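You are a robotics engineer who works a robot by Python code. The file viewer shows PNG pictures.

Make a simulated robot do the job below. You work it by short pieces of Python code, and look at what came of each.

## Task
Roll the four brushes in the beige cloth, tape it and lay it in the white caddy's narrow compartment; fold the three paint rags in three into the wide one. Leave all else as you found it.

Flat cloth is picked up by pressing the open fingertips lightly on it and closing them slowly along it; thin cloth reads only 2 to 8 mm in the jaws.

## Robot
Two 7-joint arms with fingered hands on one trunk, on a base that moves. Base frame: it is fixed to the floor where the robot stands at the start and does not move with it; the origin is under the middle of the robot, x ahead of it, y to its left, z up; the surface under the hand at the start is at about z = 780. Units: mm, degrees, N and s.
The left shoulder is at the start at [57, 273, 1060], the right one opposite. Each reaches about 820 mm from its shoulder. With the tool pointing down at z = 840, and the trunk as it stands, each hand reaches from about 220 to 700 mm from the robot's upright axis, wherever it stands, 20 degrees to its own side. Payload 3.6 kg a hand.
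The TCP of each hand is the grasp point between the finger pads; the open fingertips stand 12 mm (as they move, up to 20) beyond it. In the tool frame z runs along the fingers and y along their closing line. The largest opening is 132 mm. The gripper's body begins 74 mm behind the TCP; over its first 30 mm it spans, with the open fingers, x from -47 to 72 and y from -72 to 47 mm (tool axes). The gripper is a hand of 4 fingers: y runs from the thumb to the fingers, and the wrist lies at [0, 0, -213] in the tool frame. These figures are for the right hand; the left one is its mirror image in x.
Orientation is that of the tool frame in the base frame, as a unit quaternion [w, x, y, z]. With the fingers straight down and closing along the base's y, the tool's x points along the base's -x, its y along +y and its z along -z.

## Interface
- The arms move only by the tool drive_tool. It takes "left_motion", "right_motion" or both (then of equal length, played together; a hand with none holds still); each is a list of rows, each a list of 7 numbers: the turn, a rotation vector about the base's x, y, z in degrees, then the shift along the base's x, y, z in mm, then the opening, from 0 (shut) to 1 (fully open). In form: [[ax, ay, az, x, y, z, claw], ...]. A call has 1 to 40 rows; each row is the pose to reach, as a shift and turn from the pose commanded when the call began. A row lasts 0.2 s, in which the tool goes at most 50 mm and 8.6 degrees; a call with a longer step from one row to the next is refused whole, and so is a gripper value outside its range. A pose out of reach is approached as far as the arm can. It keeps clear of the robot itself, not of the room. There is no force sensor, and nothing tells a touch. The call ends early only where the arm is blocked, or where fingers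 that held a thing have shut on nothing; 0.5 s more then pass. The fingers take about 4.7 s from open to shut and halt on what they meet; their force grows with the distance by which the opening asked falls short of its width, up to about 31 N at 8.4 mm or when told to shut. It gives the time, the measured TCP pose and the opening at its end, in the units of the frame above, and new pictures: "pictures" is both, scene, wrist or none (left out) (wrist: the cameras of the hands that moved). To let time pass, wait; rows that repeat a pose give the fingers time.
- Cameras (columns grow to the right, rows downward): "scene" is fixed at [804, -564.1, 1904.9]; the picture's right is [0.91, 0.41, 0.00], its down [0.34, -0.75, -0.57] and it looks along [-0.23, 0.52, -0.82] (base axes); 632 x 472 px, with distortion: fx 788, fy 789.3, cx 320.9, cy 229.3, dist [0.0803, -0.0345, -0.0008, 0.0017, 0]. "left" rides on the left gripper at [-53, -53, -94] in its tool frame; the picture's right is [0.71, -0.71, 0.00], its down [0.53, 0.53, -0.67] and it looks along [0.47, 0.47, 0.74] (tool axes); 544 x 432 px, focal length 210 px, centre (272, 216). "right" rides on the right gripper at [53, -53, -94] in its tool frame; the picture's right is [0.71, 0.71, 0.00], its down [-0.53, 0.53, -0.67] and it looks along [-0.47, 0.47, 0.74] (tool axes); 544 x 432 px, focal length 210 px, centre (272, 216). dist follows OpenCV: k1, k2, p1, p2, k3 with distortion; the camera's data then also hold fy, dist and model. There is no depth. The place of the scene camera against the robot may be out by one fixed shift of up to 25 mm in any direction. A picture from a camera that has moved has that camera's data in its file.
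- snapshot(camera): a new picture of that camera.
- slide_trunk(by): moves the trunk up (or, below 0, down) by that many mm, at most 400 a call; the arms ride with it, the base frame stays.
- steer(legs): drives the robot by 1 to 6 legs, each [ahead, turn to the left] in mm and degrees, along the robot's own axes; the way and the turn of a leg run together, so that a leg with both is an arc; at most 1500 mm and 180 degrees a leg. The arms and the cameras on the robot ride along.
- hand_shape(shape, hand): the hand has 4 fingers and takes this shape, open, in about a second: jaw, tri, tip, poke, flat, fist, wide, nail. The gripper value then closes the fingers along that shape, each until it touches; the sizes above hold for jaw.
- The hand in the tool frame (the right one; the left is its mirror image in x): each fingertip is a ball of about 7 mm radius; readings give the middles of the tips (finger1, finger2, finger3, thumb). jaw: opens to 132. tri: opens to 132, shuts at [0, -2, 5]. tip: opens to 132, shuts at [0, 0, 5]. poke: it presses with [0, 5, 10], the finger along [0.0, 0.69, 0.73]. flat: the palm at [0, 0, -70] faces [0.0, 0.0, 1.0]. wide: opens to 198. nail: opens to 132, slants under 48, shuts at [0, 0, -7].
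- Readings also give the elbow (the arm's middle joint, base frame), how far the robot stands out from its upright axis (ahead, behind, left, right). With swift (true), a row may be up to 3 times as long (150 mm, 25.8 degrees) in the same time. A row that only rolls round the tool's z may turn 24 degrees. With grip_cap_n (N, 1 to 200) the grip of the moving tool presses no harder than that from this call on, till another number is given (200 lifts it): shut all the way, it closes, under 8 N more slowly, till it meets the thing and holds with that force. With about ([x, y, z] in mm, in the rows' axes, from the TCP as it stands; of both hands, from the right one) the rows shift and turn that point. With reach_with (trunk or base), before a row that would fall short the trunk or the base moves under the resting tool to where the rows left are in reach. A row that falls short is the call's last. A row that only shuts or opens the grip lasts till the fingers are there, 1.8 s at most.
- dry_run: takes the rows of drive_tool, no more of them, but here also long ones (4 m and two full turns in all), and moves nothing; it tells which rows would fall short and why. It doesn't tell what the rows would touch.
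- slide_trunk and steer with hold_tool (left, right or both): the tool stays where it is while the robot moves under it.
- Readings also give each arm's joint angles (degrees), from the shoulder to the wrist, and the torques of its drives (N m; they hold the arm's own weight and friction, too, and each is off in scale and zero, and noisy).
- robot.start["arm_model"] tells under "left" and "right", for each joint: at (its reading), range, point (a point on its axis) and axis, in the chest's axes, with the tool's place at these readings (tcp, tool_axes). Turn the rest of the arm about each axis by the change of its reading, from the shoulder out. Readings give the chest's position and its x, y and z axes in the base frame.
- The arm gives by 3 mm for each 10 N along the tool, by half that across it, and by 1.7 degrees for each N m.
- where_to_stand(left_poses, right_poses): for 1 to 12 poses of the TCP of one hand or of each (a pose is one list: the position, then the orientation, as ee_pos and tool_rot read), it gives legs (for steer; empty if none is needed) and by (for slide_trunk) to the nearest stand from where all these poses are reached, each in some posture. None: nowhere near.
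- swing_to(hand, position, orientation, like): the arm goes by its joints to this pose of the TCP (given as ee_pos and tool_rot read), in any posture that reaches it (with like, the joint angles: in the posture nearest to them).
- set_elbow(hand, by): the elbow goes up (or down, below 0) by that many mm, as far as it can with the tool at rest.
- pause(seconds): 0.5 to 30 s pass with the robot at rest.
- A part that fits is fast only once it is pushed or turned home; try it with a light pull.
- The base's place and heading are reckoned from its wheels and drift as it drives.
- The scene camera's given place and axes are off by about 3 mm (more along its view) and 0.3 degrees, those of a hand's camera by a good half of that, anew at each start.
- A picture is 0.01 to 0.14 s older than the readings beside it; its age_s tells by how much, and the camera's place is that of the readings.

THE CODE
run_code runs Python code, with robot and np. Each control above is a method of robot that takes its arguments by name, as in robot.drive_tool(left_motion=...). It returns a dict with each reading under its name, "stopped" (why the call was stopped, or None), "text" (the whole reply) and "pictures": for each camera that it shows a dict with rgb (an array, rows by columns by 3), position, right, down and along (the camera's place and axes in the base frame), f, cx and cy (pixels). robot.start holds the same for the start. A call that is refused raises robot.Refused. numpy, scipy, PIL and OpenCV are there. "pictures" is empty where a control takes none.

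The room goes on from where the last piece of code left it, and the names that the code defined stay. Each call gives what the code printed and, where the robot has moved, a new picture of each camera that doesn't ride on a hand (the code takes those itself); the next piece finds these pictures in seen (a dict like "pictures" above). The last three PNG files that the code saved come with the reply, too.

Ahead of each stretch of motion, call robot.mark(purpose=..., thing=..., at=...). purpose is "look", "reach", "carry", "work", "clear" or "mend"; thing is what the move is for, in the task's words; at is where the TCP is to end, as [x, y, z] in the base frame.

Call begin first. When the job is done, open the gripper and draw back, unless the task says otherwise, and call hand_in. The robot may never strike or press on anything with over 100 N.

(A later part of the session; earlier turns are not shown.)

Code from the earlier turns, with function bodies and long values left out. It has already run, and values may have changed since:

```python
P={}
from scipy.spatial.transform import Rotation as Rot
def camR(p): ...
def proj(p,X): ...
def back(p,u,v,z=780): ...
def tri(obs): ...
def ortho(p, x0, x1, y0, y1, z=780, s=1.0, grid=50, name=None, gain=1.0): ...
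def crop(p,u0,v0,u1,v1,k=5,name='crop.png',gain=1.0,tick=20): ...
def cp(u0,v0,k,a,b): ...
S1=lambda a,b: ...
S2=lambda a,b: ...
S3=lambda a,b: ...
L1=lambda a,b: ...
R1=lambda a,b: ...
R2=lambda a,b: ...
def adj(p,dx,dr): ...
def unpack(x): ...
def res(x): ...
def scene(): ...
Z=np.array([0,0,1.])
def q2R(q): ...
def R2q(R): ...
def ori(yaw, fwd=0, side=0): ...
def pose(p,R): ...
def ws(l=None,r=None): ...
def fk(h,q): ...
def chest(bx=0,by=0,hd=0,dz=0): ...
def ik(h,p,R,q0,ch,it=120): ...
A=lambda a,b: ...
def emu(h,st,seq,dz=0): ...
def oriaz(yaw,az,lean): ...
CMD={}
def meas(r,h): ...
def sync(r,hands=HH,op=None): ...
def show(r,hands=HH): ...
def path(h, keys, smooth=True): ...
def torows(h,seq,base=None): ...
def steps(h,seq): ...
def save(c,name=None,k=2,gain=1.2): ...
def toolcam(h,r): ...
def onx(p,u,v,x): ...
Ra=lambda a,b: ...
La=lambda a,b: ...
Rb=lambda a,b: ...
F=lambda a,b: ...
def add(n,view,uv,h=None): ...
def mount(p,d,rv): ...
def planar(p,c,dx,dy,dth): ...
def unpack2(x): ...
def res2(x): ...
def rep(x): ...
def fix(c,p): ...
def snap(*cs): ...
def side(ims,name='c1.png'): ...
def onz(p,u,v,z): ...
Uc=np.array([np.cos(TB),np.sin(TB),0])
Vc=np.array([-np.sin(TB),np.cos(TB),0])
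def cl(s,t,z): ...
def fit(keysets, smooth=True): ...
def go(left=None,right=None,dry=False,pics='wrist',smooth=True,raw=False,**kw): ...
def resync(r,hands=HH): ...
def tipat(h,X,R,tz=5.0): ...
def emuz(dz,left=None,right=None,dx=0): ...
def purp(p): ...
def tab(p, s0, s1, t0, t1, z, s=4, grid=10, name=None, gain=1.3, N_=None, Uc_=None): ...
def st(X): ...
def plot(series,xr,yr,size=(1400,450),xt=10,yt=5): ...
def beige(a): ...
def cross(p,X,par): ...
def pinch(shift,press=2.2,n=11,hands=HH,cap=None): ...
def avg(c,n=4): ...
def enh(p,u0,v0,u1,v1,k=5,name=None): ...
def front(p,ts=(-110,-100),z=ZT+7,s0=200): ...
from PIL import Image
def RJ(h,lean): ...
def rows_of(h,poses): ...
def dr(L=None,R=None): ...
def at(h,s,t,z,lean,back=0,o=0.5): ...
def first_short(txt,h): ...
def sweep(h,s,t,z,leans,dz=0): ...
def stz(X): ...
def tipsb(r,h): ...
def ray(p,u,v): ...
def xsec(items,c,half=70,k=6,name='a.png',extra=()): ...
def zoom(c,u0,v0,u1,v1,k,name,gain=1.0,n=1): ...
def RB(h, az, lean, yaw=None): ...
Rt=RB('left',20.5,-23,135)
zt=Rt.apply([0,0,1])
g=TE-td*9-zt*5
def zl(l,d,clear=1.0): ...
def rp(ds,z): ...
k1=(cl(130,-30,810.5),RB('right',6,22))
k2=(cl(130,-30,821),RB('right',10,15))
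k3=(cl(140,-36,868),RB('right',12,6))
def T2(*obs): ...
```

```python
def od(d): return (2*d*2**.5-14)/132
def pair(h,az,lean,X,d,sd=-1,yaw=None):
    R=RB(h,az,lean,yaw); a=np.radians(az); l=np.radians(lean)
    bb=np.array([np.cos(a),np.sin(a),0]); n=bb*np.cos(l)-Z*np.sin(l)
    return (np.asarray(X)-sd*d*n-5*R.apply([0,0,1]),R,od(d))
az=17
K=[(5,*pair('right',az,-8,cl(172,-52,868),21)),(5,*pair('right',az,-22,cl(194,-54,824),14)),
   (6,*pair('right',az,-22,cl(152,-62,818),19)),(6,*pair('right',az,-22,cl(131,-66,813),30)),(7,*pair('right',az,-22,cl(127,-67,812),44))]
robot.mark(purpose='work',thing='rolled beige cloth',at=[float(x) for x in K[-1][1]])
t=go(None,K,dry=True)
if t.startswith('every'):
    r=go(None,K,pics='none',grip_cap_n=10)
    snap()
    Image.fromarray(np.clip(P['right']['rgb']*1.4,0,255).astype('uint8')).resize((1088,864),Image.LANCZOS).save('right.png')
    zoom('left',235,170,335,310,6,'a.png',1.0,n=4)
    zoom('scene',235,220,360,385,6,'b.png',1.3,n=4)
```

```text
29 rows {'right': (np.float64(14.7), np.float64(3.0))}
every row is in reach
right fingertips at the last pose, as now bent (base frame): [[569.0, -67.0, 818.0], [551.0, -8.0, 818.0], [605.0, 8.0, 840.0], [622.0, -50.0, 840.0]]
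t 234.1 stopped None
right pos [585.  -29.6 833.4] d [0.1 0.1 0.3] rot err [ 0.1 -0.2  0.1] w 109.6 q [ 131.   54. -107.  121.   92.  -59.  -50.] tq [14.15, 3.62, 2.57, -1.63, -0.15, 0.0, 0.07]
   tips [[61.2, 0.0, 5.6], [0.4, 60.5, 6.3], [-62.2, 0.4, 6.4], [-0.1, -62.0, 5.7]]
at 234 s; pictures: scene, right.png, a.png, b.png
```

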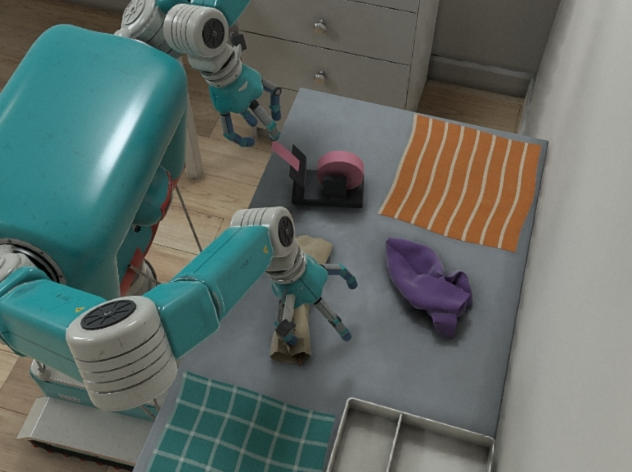

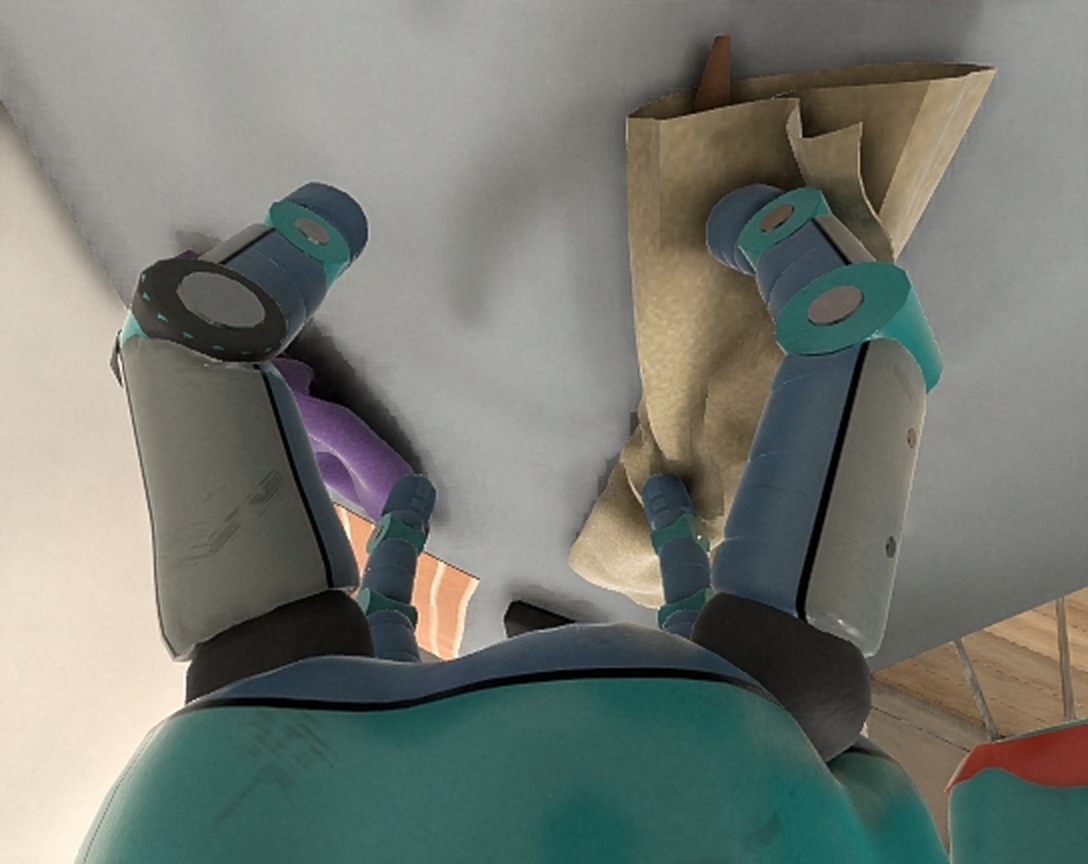

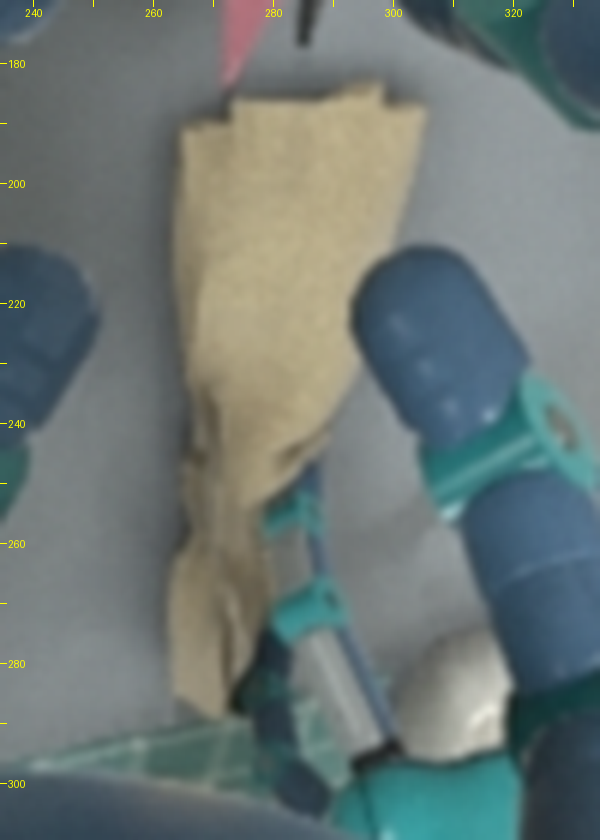

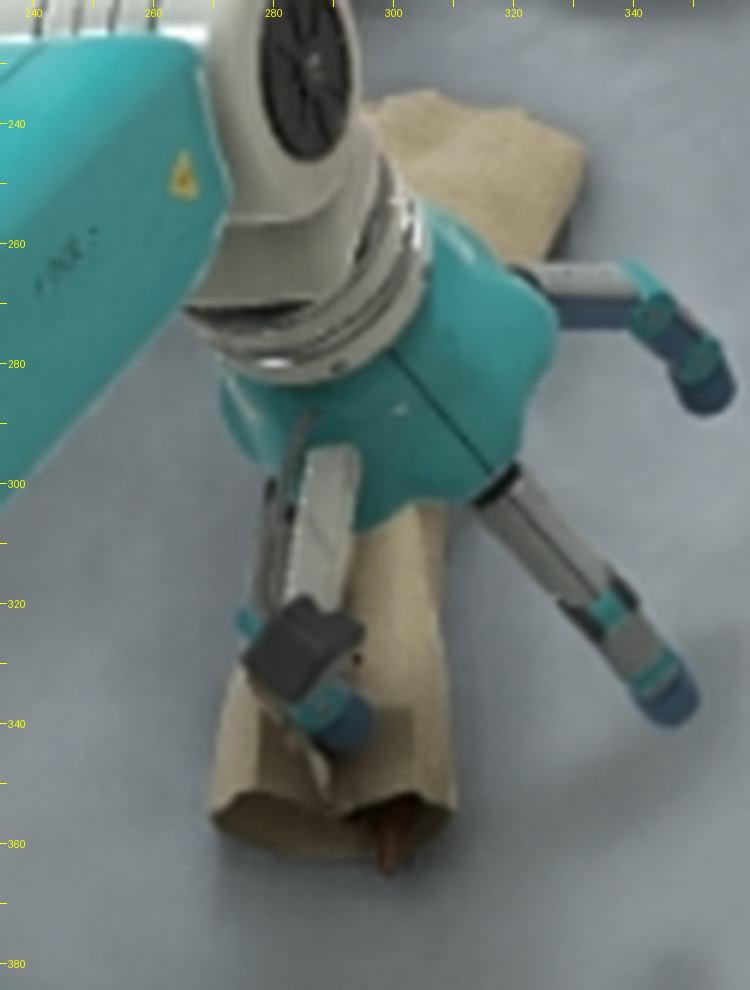

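```python
a=tab(P['right'],60,200,-170,110,800,s=3.6,grid=10,name='a.png',gain=1.6)
zoom('left',255,175,315,295,9,'b.png',1.1,n=10)
zoom('right',280,0,510,320,3,'c.png',1.7,n=4)
print(np.round(tipsb(r,'right'),1))
```

```text
[[ 136.1 -109.2  811.8]
 [ 120.7  -24.9  811.3]
 [ 199.3   -8.3  844. ]
 [ 215.6  -94.8  844.7]]
at 234 s; pictures: a.png, b.png, c.png
```

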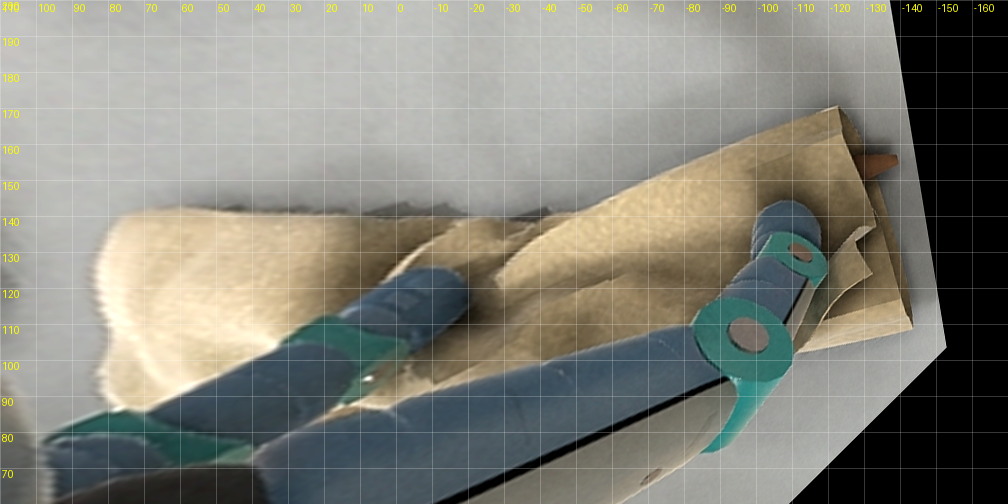

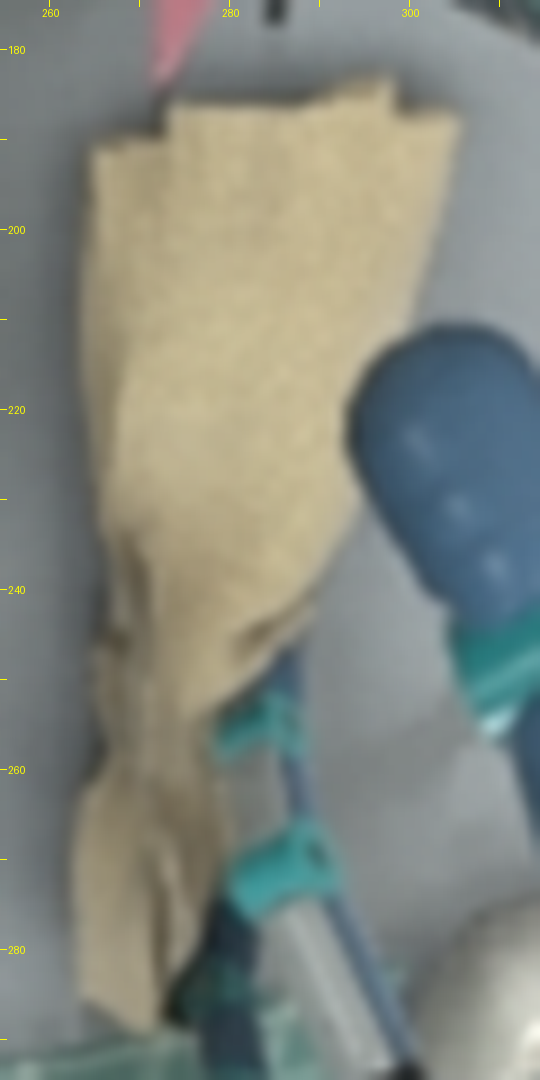

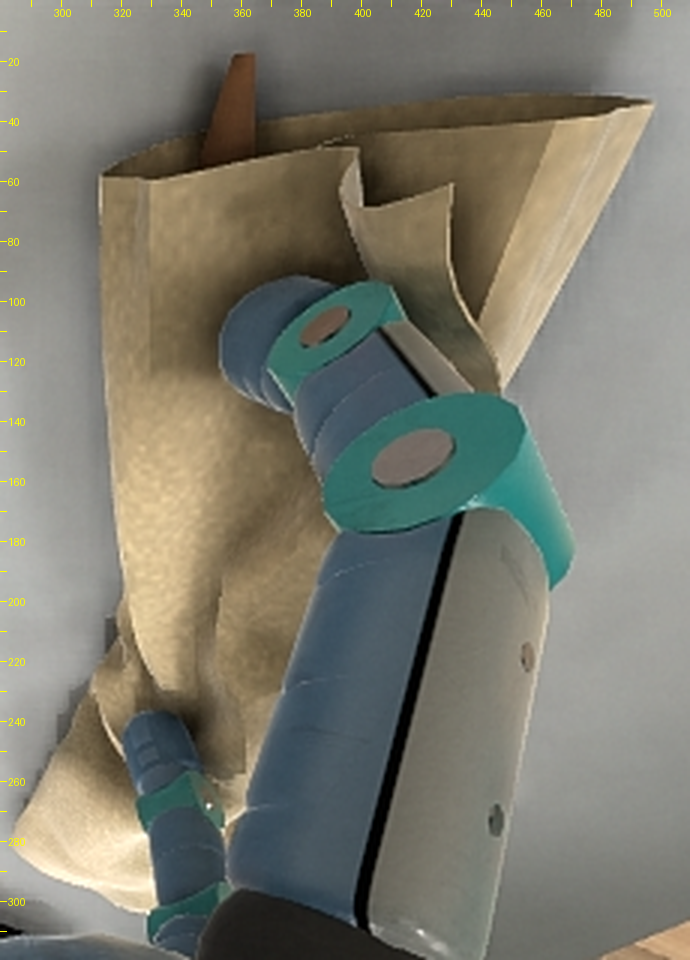

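```python
RLp=oriaz(118,0,0); pl=cl(110,66,809)
robot.mark(purpose='reach',thing='rolled beige cloth',at=[float(x) for x in pl])
def tilt(R,az,deg):
    a=np.radians(az); return Rot.from_rotvec(np.array([np.cos(a),np.sin(a),0])*np.radians(deg))*R
# right: lower-right tip (finger1) goes over the pleat to the empty end
R1=tilt(RB('right',17,-22),17,7)
f1=np.array([62.,0,5.6])
print(np.round([stz(cl(128,-121,803)-R1.apply(f1)+R1.apply(x)) for x in r['right_fingertips']],1))
pr=cl(128,-121,803)-R1.apply(f1)
Lk=[(6,np.array([470,125,935.]),oriaz(135,15,10),0.15),(6,pl+Z*40,RLp,0.08),(5,pl,RLp,0.08)]
Rk=[(10,None,None,None),(7,pr,R1,None)]
t=go(Lk,Rk,dry=True)
if t.startswith('every'):
    r=go(Lk,Rk,pics='none')
    snap()
    Image.fromarray(np.clip(P['right']['rgb']*1.4,0,255).astype('uint8')).resize((1088,864),Image.LANCZOS).save('right.png')
    Image.fromarray(P['left']['rgb']).resize((1088,864),Image.LANCZOS).save('left.png')
```

```text
[[ 128.4 -120.4  803.3]
 [ 113.2  -36.5  813.2]
 [ 192.7  -23.9  845.5]
 [ 208.7 -109.9  835.5]]
17 rows {'left': (np.float64(21.1), np.float64(4.0)), 'right': (np.float64(3.2), np.float64(1.0))}
every row is in reach
left fingertips at the last pose, as now bent (base frame): [[502.0, 115.0, 804.0], [490.0, 75.0, 804.0], [529.0, 63.0, 804.0], [541.0, 103.0, 804.0]]
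right fingertips at the last pose, as now bent (base frame): [[555.0, -94.0, 804.0], [530.0, -12.0, 814.0], [608.0, 9.0, 847.0], [634.0, -75.0, 836.0]]
t 237.9 stopped None
left pos [515.7  89.1 809.4] d [-0.3 -0.1  0.4] rot err [-0.1  0.1 -0.1] w 10.9 q [111.  34. -80. 101. -76.  83. 107.] tq [13.5, 3.33, 5.16, -1.04, 0.16, 0.1, 0.16]
   tips [[-11.3, 0.1, 4.9], [0.0, 10.9, 5.8], [10.8, -0.2, 5.0], [0.0, -12.2, 5.1]]
right pos [579.  -44.1 830.5] d [-0.6  0.2  0.7] rot err [-0.1  0.1  0.1] w 110.0 q [ 128.   61. -106.  126.   90.  -54.  -50.] tq [12.97, 1.85, 2.97, -1.8, -0.1, 0.07, -0.01]
   tips [[61.2, 0.0, 5.6], [0.8, 61.0, 5.7], [-62.2, 0.4, 6.4], [-0.1, -62.0, 5.7]]
at 238 s; pictures: scene, right.png, left.png
```

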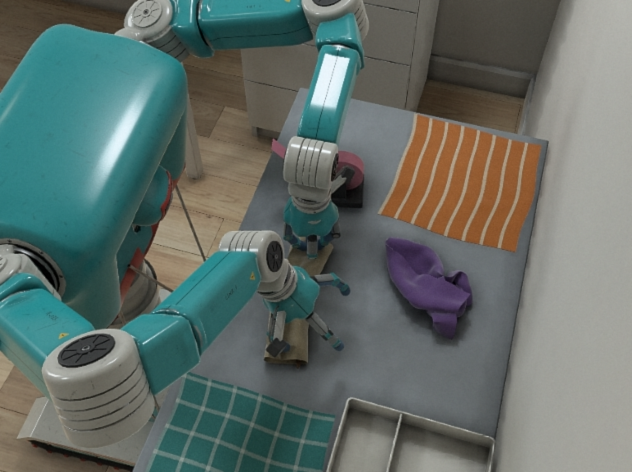

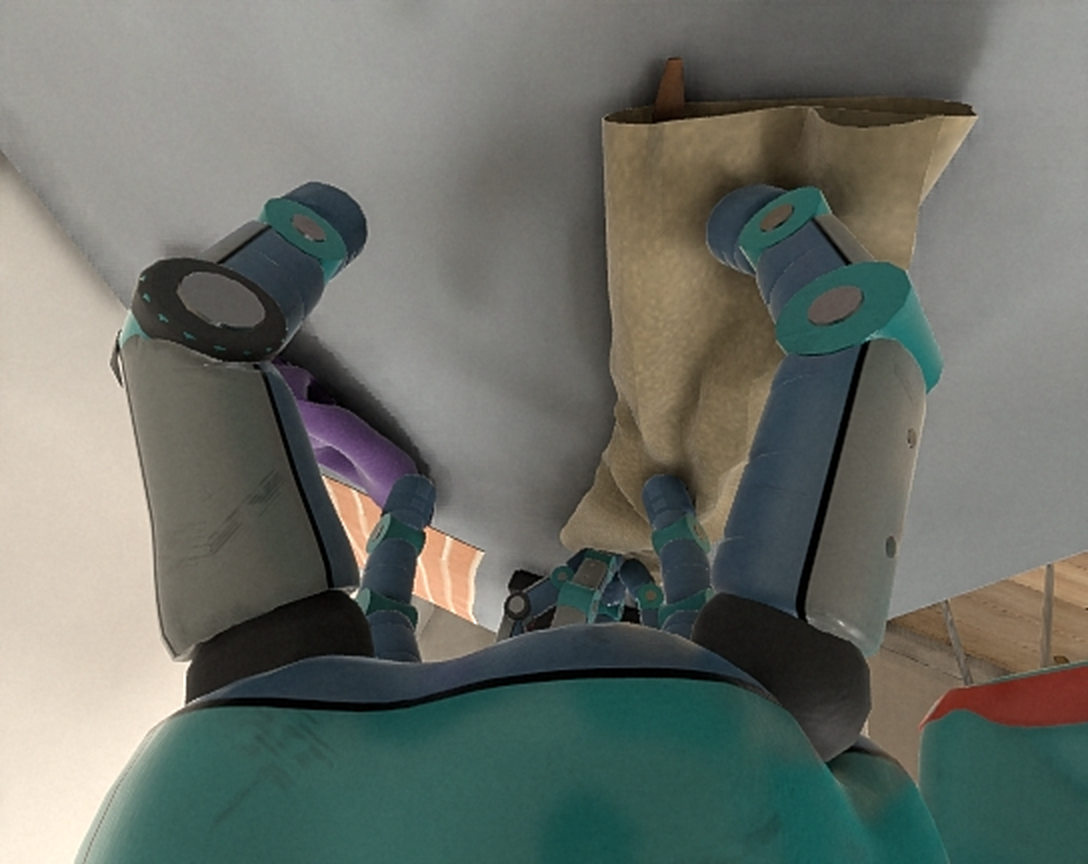

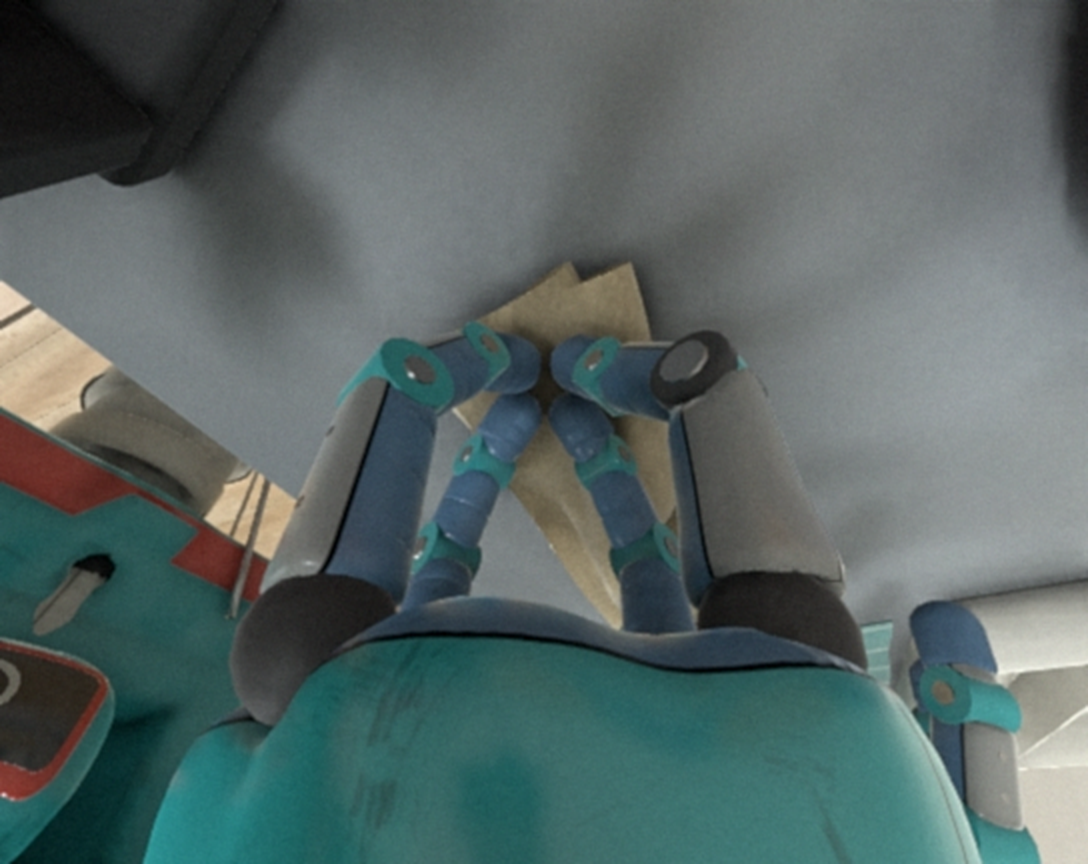

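```python
robot.mark(purpose='work',thing='rolled beige cloth',at=[float(x) for x in CMD['right'][0]-Vc*28])
r=go([(3,CMD['left'][0]-Z*2.5,None,None)],[(3,CMD['right'][0]-Z*4.5,None,None)],pics='none')
```

```text
t 239.0 stopped None
left pos [515.6  89.2 806.3] d [-0.4  0.  -0.2] rot err [-0.1  0.1 -0.1] w 11.3 q [110.  34. -81. 101. -76.  83. 107.] tq [13.5, 3.66, 5.29, -1.58, 0.11, -0.01, 0.15]
   tips [[-11.3, 0.1, 4.9], [0.0, 12.6, 4.9], [12.1, 0.2, 4.5], [0.0, -12.2, 5.1]]
right pos [578.5 -44.4 827.2] d [-1.1 -0.1  1.9] rot err [-0.4  0.2  0.1] w 110.0 q [ 128.   61. -106.  126.   90.  -54.  -50.] tq [11.99, 1.48, 2.06, -1.46, -0.06, 0.07, 0.01]
   tips [[61.5, 0.0, 4.7], [0.8, 61.0, 5.7], [-62.2, 0.4, 6.4], [-0.1, -62.0, 5.7]]
at 239 s; pictures: scene
```

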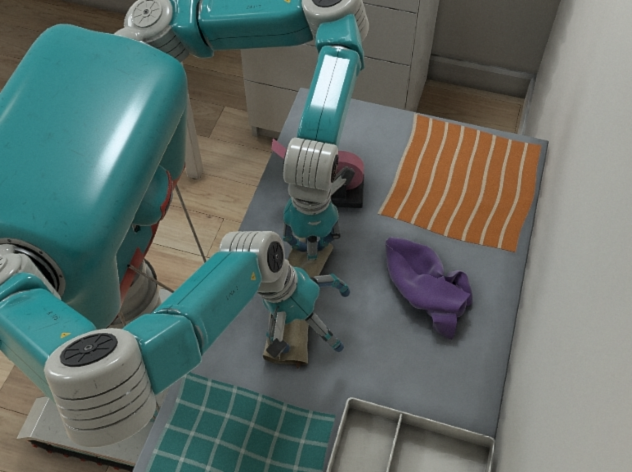

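```python
pl=CMD['left'][0].copy(); pl[2]=797.3
r=go([(3,pl,None,None)],[(3,CMD['right'][0]+Z*0.5,None,None)],pics='none')
dl=r['left_ee_pos'][2]-pl[2]
if 0.5<dl<4.5:
    d=-Vc*24+Uc*2
    r=go(None,[(7,CMD['right'][0]+d,None,None)],pics='none'); show(r,('left',))
snap()
Image.fromarray(np.clip(P['right']['rgb']*1.4,0,255).astype('uint8')).resize((1088,864),Image.LANCZOS).save('right.png')
Image.fromarray(P['left']['rgb']).resize((1088,864),Image.LANCZOS).save('left.png')
zoom('scene',235,220,360,385,6,'b.png',1.3,n=4)
```

```text
t 240.6 stopped None
left pos [515.3  89.4 798.8] d [-0.7  0.2  1.5] rot err [-0.1  0.1 -0.1] w 11.3 q [110.  34. -81. 101. -77.  82. 108.] tq [12.13, 3.06, 4.03, -0.66, 0.15, -0.16, 0.13]
   tips [[-11.3, 0.1, 4.9], [-0.4, 10.5, 4.9], [12.1, 0.2, 4.5], [0.0, -12.2, 5.1]]
right pos [578.5 -44.1 827.6] d [-1.1  0.2  1.8] rot err [-0.4  0.2  0.1] w 111.2 q [ 128.   61. -106.  126.   90.  -54.  -50.] tq [11.83, 1.58, 2.46, -1.71, -0.03, 0.07, -0.02]
   tips [[61.5, 0.0, 4.7], [0.8, 61.0, 5.7], [-62.2, 0.4, 6.4], [-0.1, -62.0, 5.7]]
t 242.5 stopped None
right pos [584.  -67.7 825.8] d [-0.3  0.2  0. ] rot err [-0.2  0.1  0.1] w 111.9 q [ 127.   65. -107.  128.   89.  -54.  -52.] tq [12.09, 2.51, 2.89, -1.32, -0.24, 0.01, -0.06]
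   tips [[62.4, -0.1, 5.3], [0.7, 63.0, 5.1], [-62.2, 0.4, 6.4], [-0.1, -62.0, 5.7]]
t 242.5 stopped None
left pos [515.8  89.3 798.8] d [-0.2  0.1  1.5] rot err [-0.1  0.1 -0.1] w 10.9 q [110.  34. -81. 101. -77.  82. 108.] tq [11.93, 3.07, 4.25, -1.34, 0.1, -0.07, 0.12]
   tips [[-12.0, 0.2, 5.2], [0.1, 12.2, 5.2], [12.1, 0.2, 4.5], [0.0, -12.2, 5.1]]
at 242 s; pictures: scene, right.png, left.png, b.png
```

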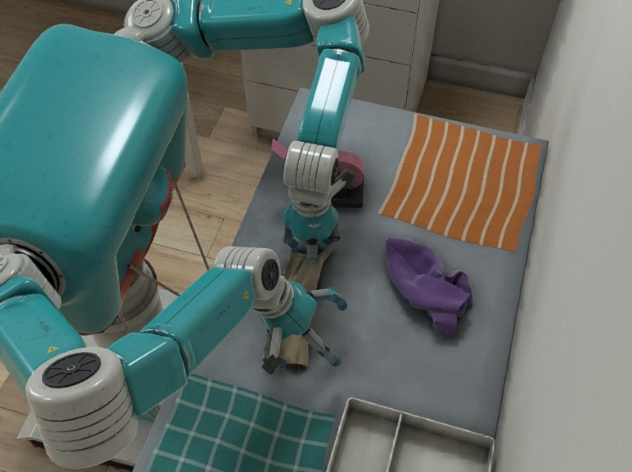

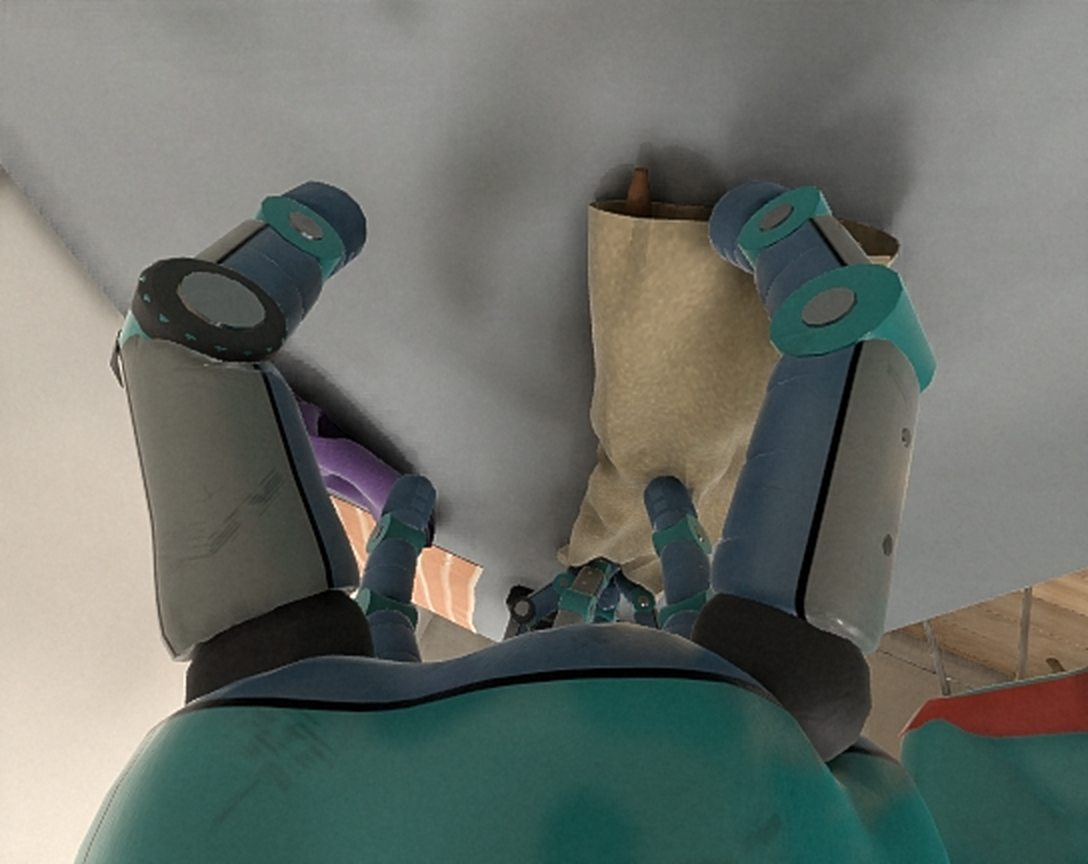

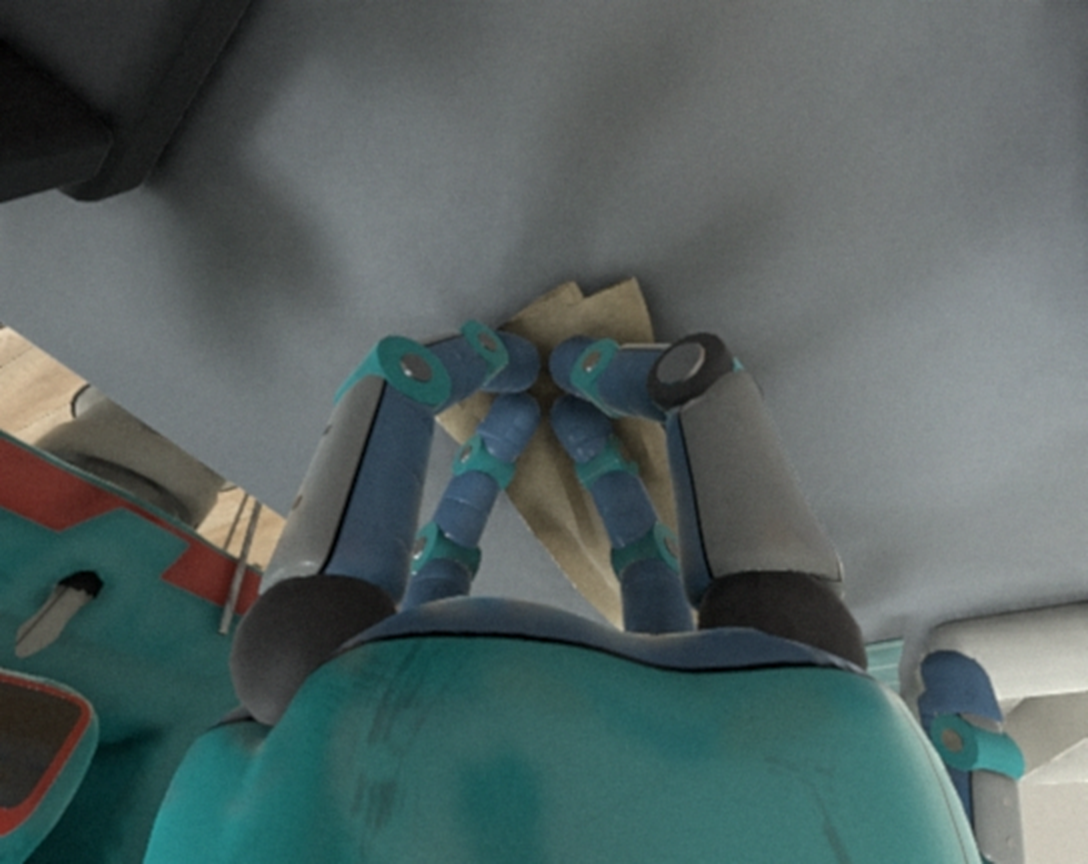

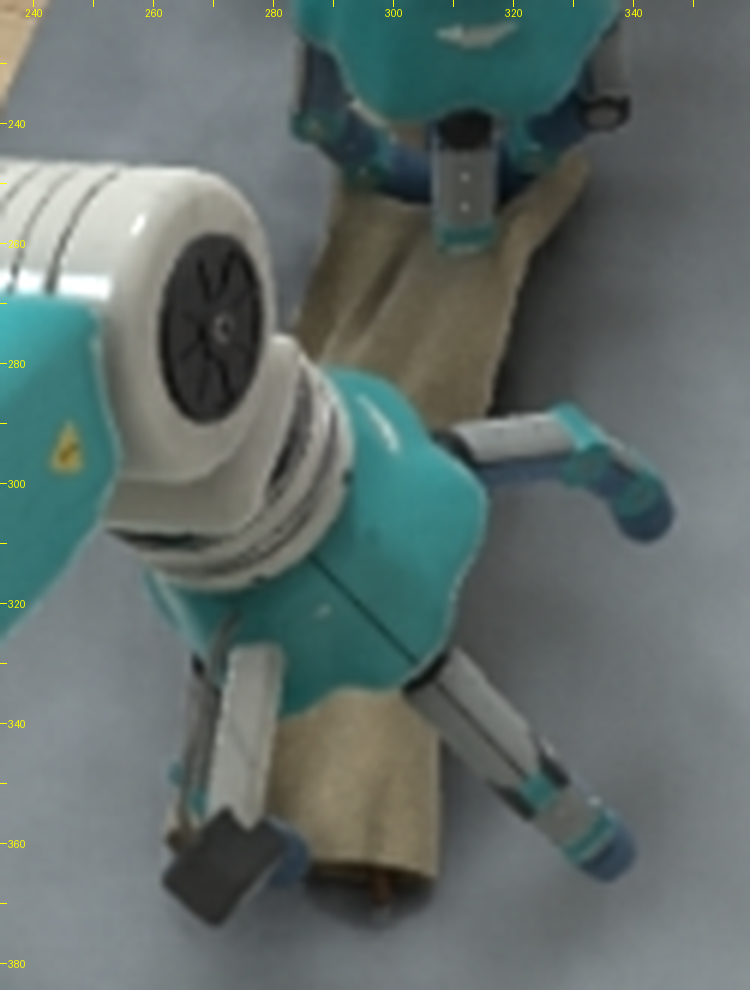

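```python
zoom('right',280,70,470,150,6,'a.png',1.7,n=4)
zoom('scene',275,345,320,380,16,'b.png',1.7,n=10)
T2(('right',321,84),('scene',298.3,371.5))
T2(('right',295,104),('scene',307.5,366))
print(np.round(tipsb(r,'right'),1))
```

```text
[ 158.  -146.7  784.2] [0.2 0.2]
[ 168.8 -134.2  785. ] [0.2 0.2]
[[ 129.6 -145.3  799.4]
 [ 112.3  -59.4  809.7]
 [ 194.4  -47.5  841.3]
 [ 210.6 -133.5  831.6]]
at 242 s; pictures: a.png, b.png
```

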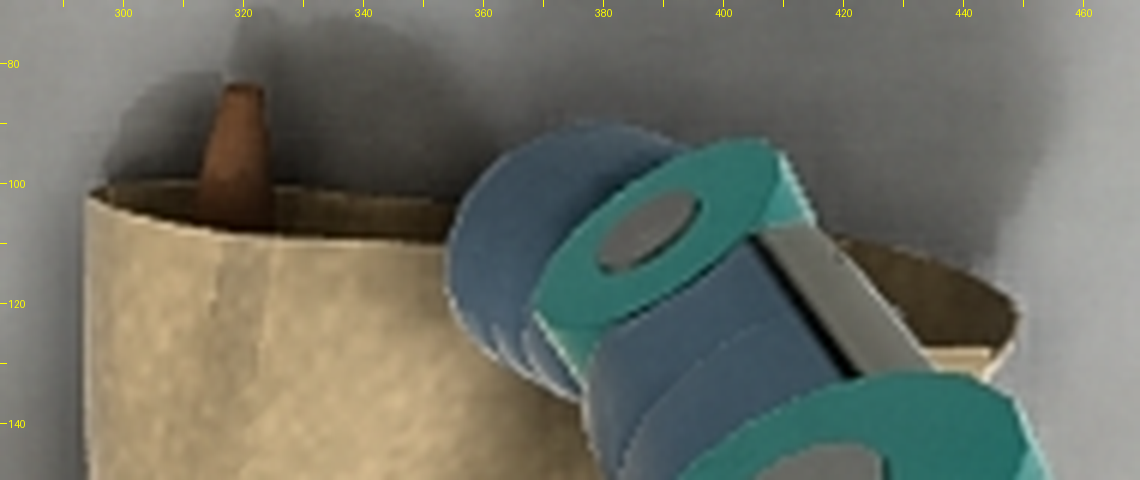

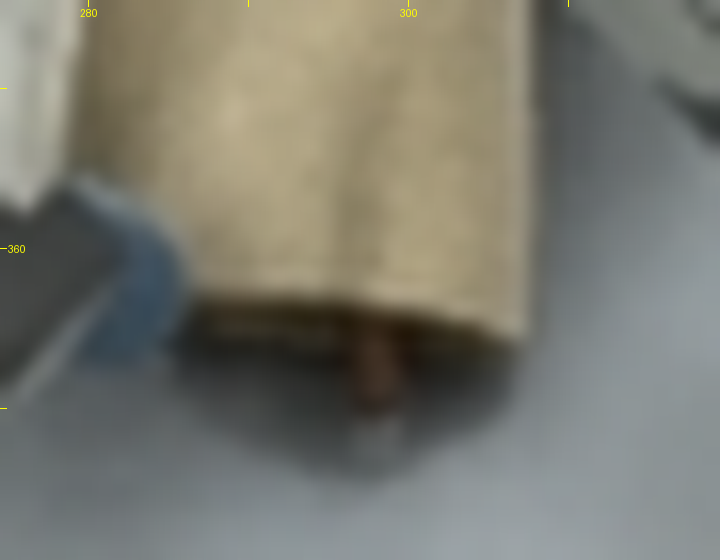

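```python
R2=tilt(RB('right',17,-22),17,20); f1=np.array([62.,0,5.4])
def f1at(s,t,z,R=R2): return cl(s,t,z)-R.apply(f1)
robot.mark(purpose='work',thing='brush',at=[float(x) for x in f1at(156.5,-140,790.3)])
R15=tilt(RB('right',17,-22),17,14)
Rk=[(3,f1at(140,-162,801,R15),R15,None),(3,f1at(162,-164,790.5),R2,None),(5,f1at(156.5,-140.5,790.3),R2,None)]
t=go(None,Rk,dry=True)
if t.startswith('every'):
    r=go(None,Rk,pics='none'); print(np.round(tipsb(r,'right'),1))
    snap('right'); i1=zoom('right',280,40,470,200,3,None,1.7)
    robot.mark(purpose='reach',thing='tape',at=[float(x) for x in g])
    R3=RB('right',16,-12); p3=cl(128,-62,872)
    Rk=[(3,f1at(159,-152,806),R2,0.8),(10,p3,R3,0.6)]
    Lk=[(3,CMD['left'][0]+Z*25,None,0.1),(4,np.array([490,110,925.]),oriaz(132,15,6),0.2),(6,g-zt*36,Rt,0.3)]
    t=go(Lk,Rk,dry=True)
    if t.startswith('every'):
        r=go(Lk,Rk,pics='none')
        snap()
        side([i1,zoom('left',235,100,335,310,3,None,1.0,n=4)],'c.png')
        Image.fromarray(np.clip(P['right']['rgb']*1.4,0,255).astype('uint8')).resize((1088,864),Image.LANCZOS).save('right.png')
        a=tab(P['right'],60,200,-170,110,800,s=3.6,grid=10,name='a.png',gain=1.6)
```

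```text
11 rows {'right': (np.float64(10.5), np.float64(2.3))}
every row is in reach
right fingertips at the last pose, as now bent (base frame): [[586.0, -111.0, 790.0], [561.0, -32.0, 821.0], [643.0, -19.0, 851.0], [667.0, -98.0, 821.0]]
t 245.2 stopped None
right pos [612.1 -68.  825.2] d [-0.1 -0.8 -0.2] rot err [-0.2  0.1  0.2] w 110.8 q [ 121.   72. -106.  123.   94.  -42.  -64.] tq [13.5, 1.34, 3.44, -1.17, 0.01, 0.45, 0.14]
   tips [[63.9, 0.9, 4.1], [0.7, 63.0, 5.1], [-62.2, 0.4, 6.4], [-0.1, -62.0, 5.7]]
[[ 154.2 -142.7  790.5]
 [ 139.7  -60.4  819.9]
 [ 223.1  -55.4  849.9]
 [ 238.5 -137.   820.8]]
13 rows {'left': (np.float64(34.2), np.float64(4.8)), 'right': (np.float64(15.8), np.float64(2.2))}
every row is in reach
left fingertips at the last pose, as now bent (base frame): [[381.0, 190.0, 929.0], [387.0, 174.0, 929.0], [400.0, 180.0, 935.0], [396.0, 195.0, 936.0]]
right fingertips at the last pose, as now bent (base frame): [[520.0, -91.0, 858.0], [496.0, -5.0, 858.0], [579.0, 18.0, 876.0], [603.0, -66.0, 876.0]]
t 248.5 stopped None
left pos [390.3 184.  937.5] d [ 0.3  0.2 -0.2] rot err [-0.1  0.1 -0. ] w 39.4 q [134.  58. -73. 139. -67.  89. 165.] tq [7.84, 1.64, 3.4, -2.83, -0.02, 0.06, 0.07]
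   tips [[-26.3, 0.7, 4.6], [-0.7, 26.3, 4.9], [25.7, -0.3, 4.9], [0.1, -26.0, 5.9]]
right pos [548.2 -36.9 872.3] d [ 0.1 -0.9  0.3] rot err [0.1 0.1 0. ] w 79.2 q [ 136.   56. -104.  119.  111.  -66.  -59.] tq [12.89, 3.0, 2.73, -2.02, -0.16, 0.1, -0.01]
   tips [[46.4, -0.5, 4.6], [-0.3, 46.6, 5.3], [-45.7, -0.2, 4.4], [-0.6, -46.9, 5.1]]
at 248 s; pictures: scene, c.png, right.png, a.png
```

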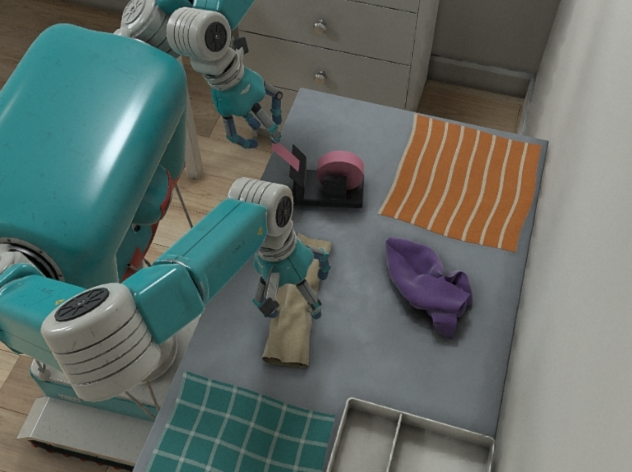

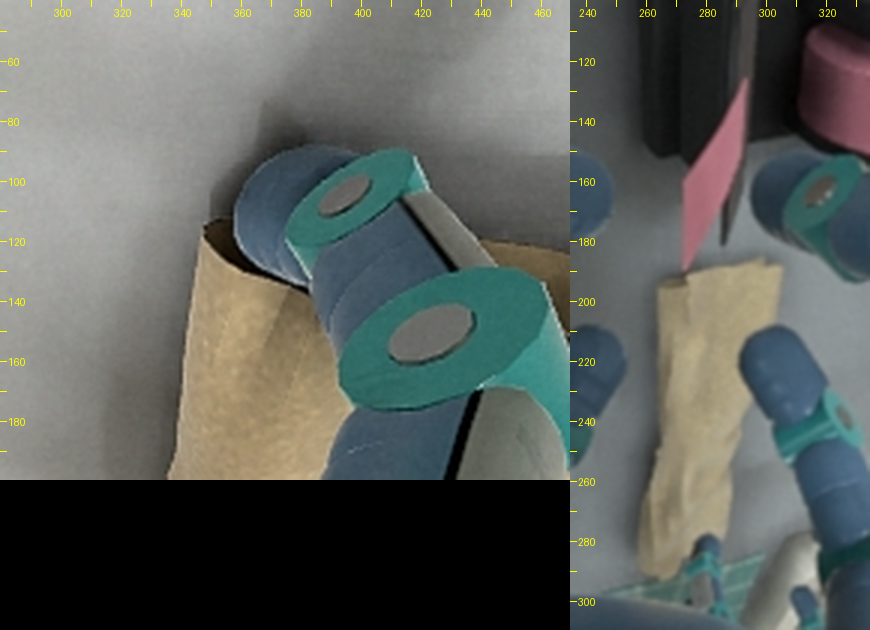

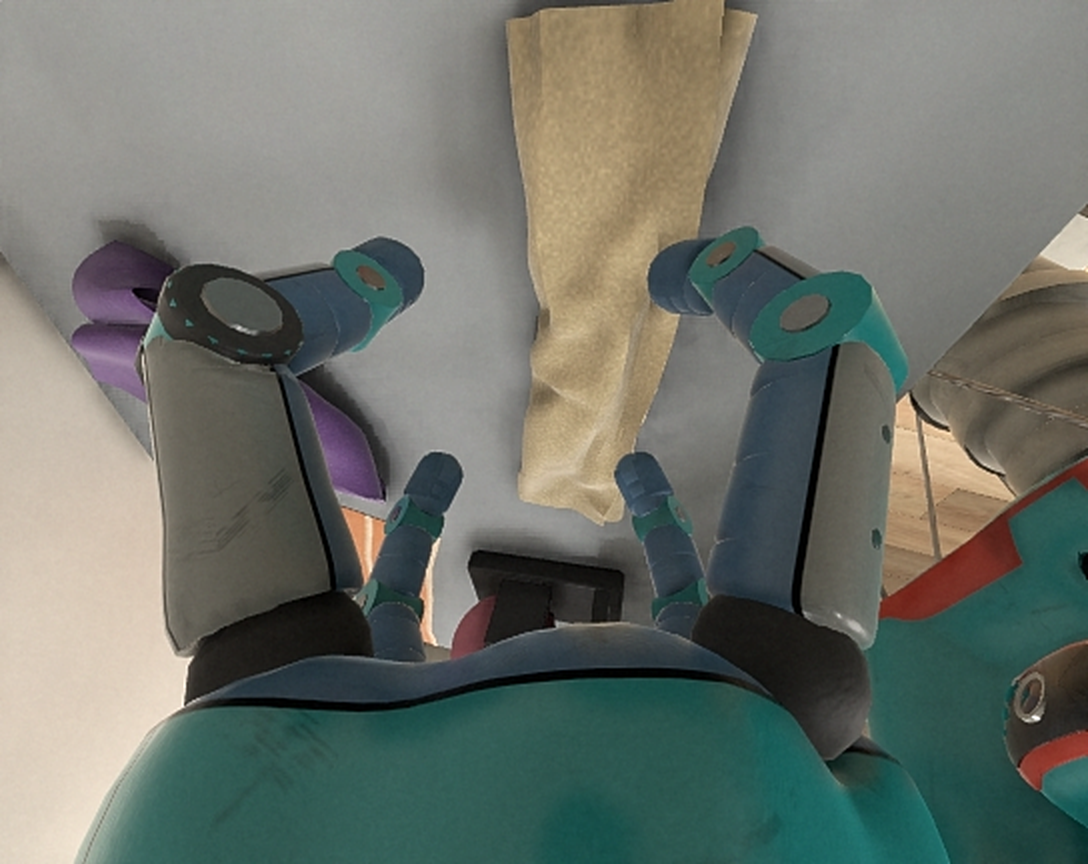

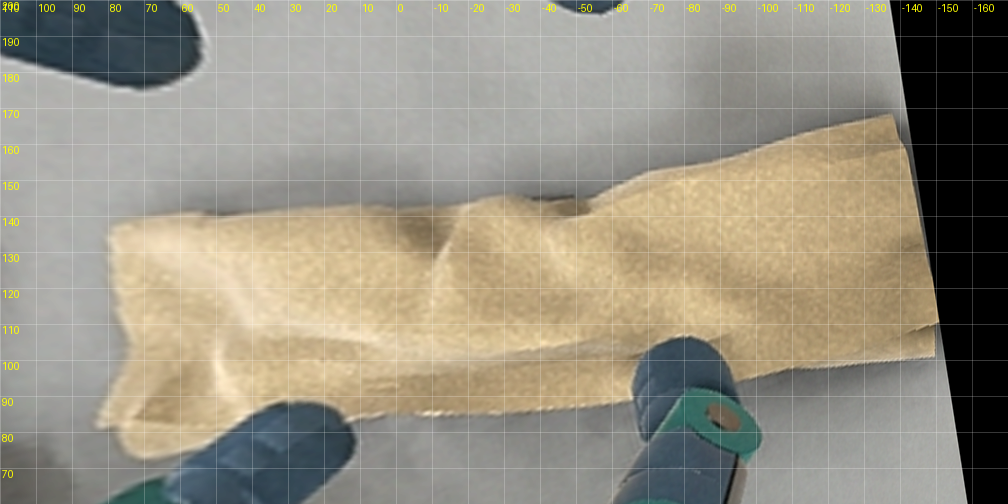

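```python
zoom('left',250,180,315,300,9,'a.png',1.1,n=12)
zoom('right',285,0,385,270,4,'b.png',1.7,n=6)
zoom('scene',255,270,325,372,10,'c.png',1.5,n=10)
```

```text
at 248 s; pictures: a.png, b.png, c.png
```

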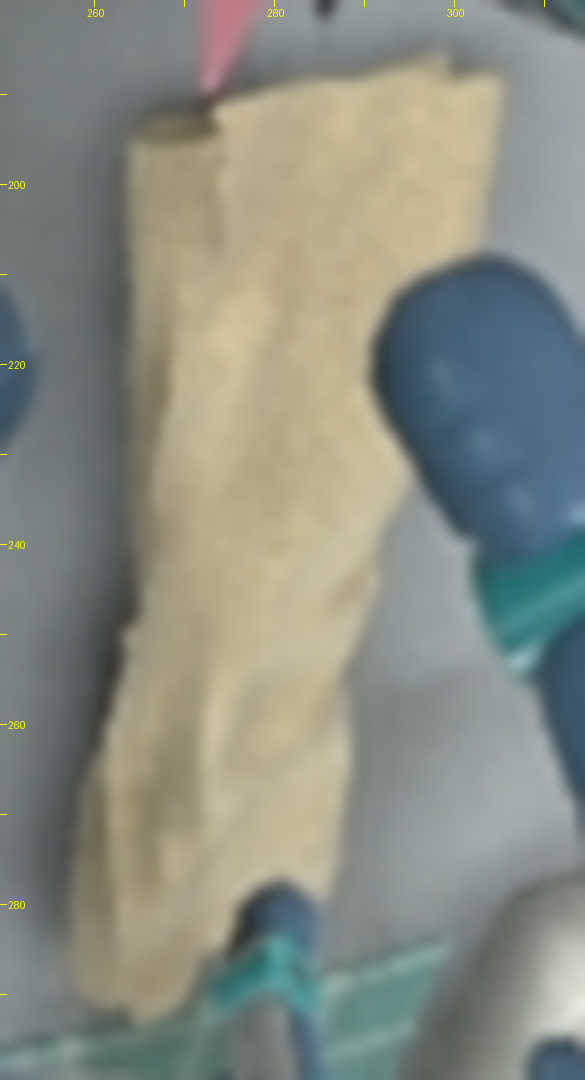

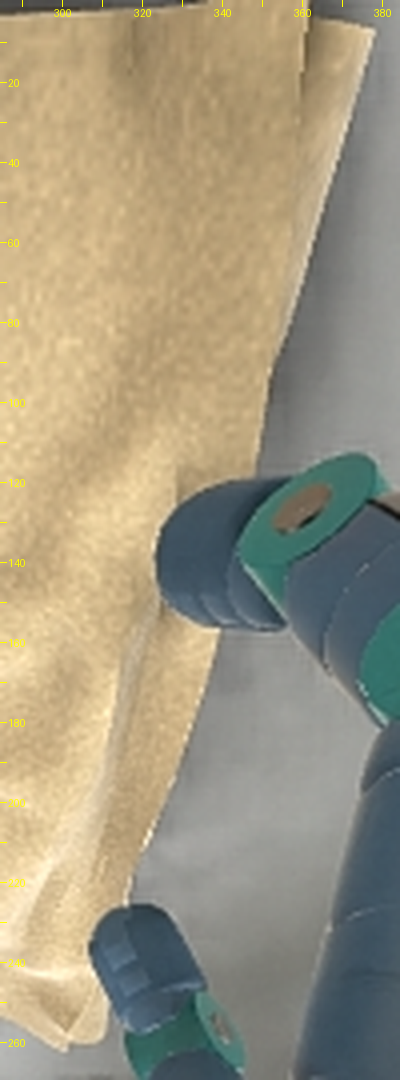

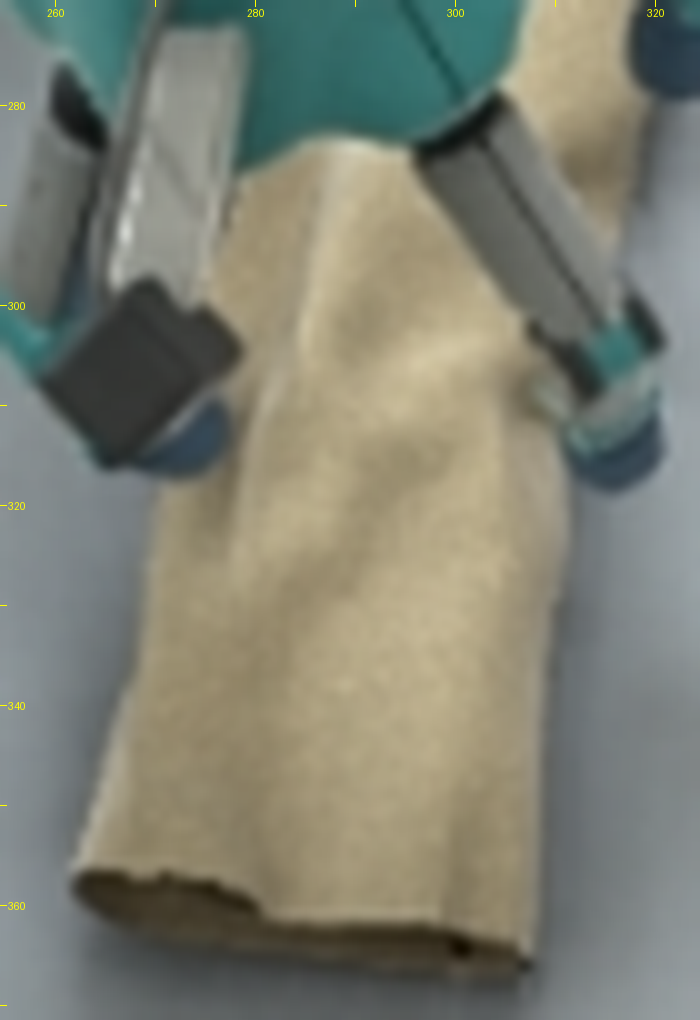

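```python
i1=zoom('left',255,110,315,200,10,None,1.1,n=8)
i2=zoom('scene',262,130,312,185,16,None,1.3,n=10)
side([i1,i2],'a.png')
for X in ((395.7,198.9,906),(403.9,176.2,908),(436.7,214.6,850),(444.9,191.1,853)):
    print(np.round(proj(P['left'],np.array(X)),1),np.round(proj(P['scene'],np.array(X)),1))
```

```text
[267.6 157.7] [271.2 138.5]
[268.8 190.1] [269.6 148.7]
[289.6 121.6] [298.1 160.9]
[289.1 149.7] [296.7 171. ]
at 248 s; pictures: a.png
```

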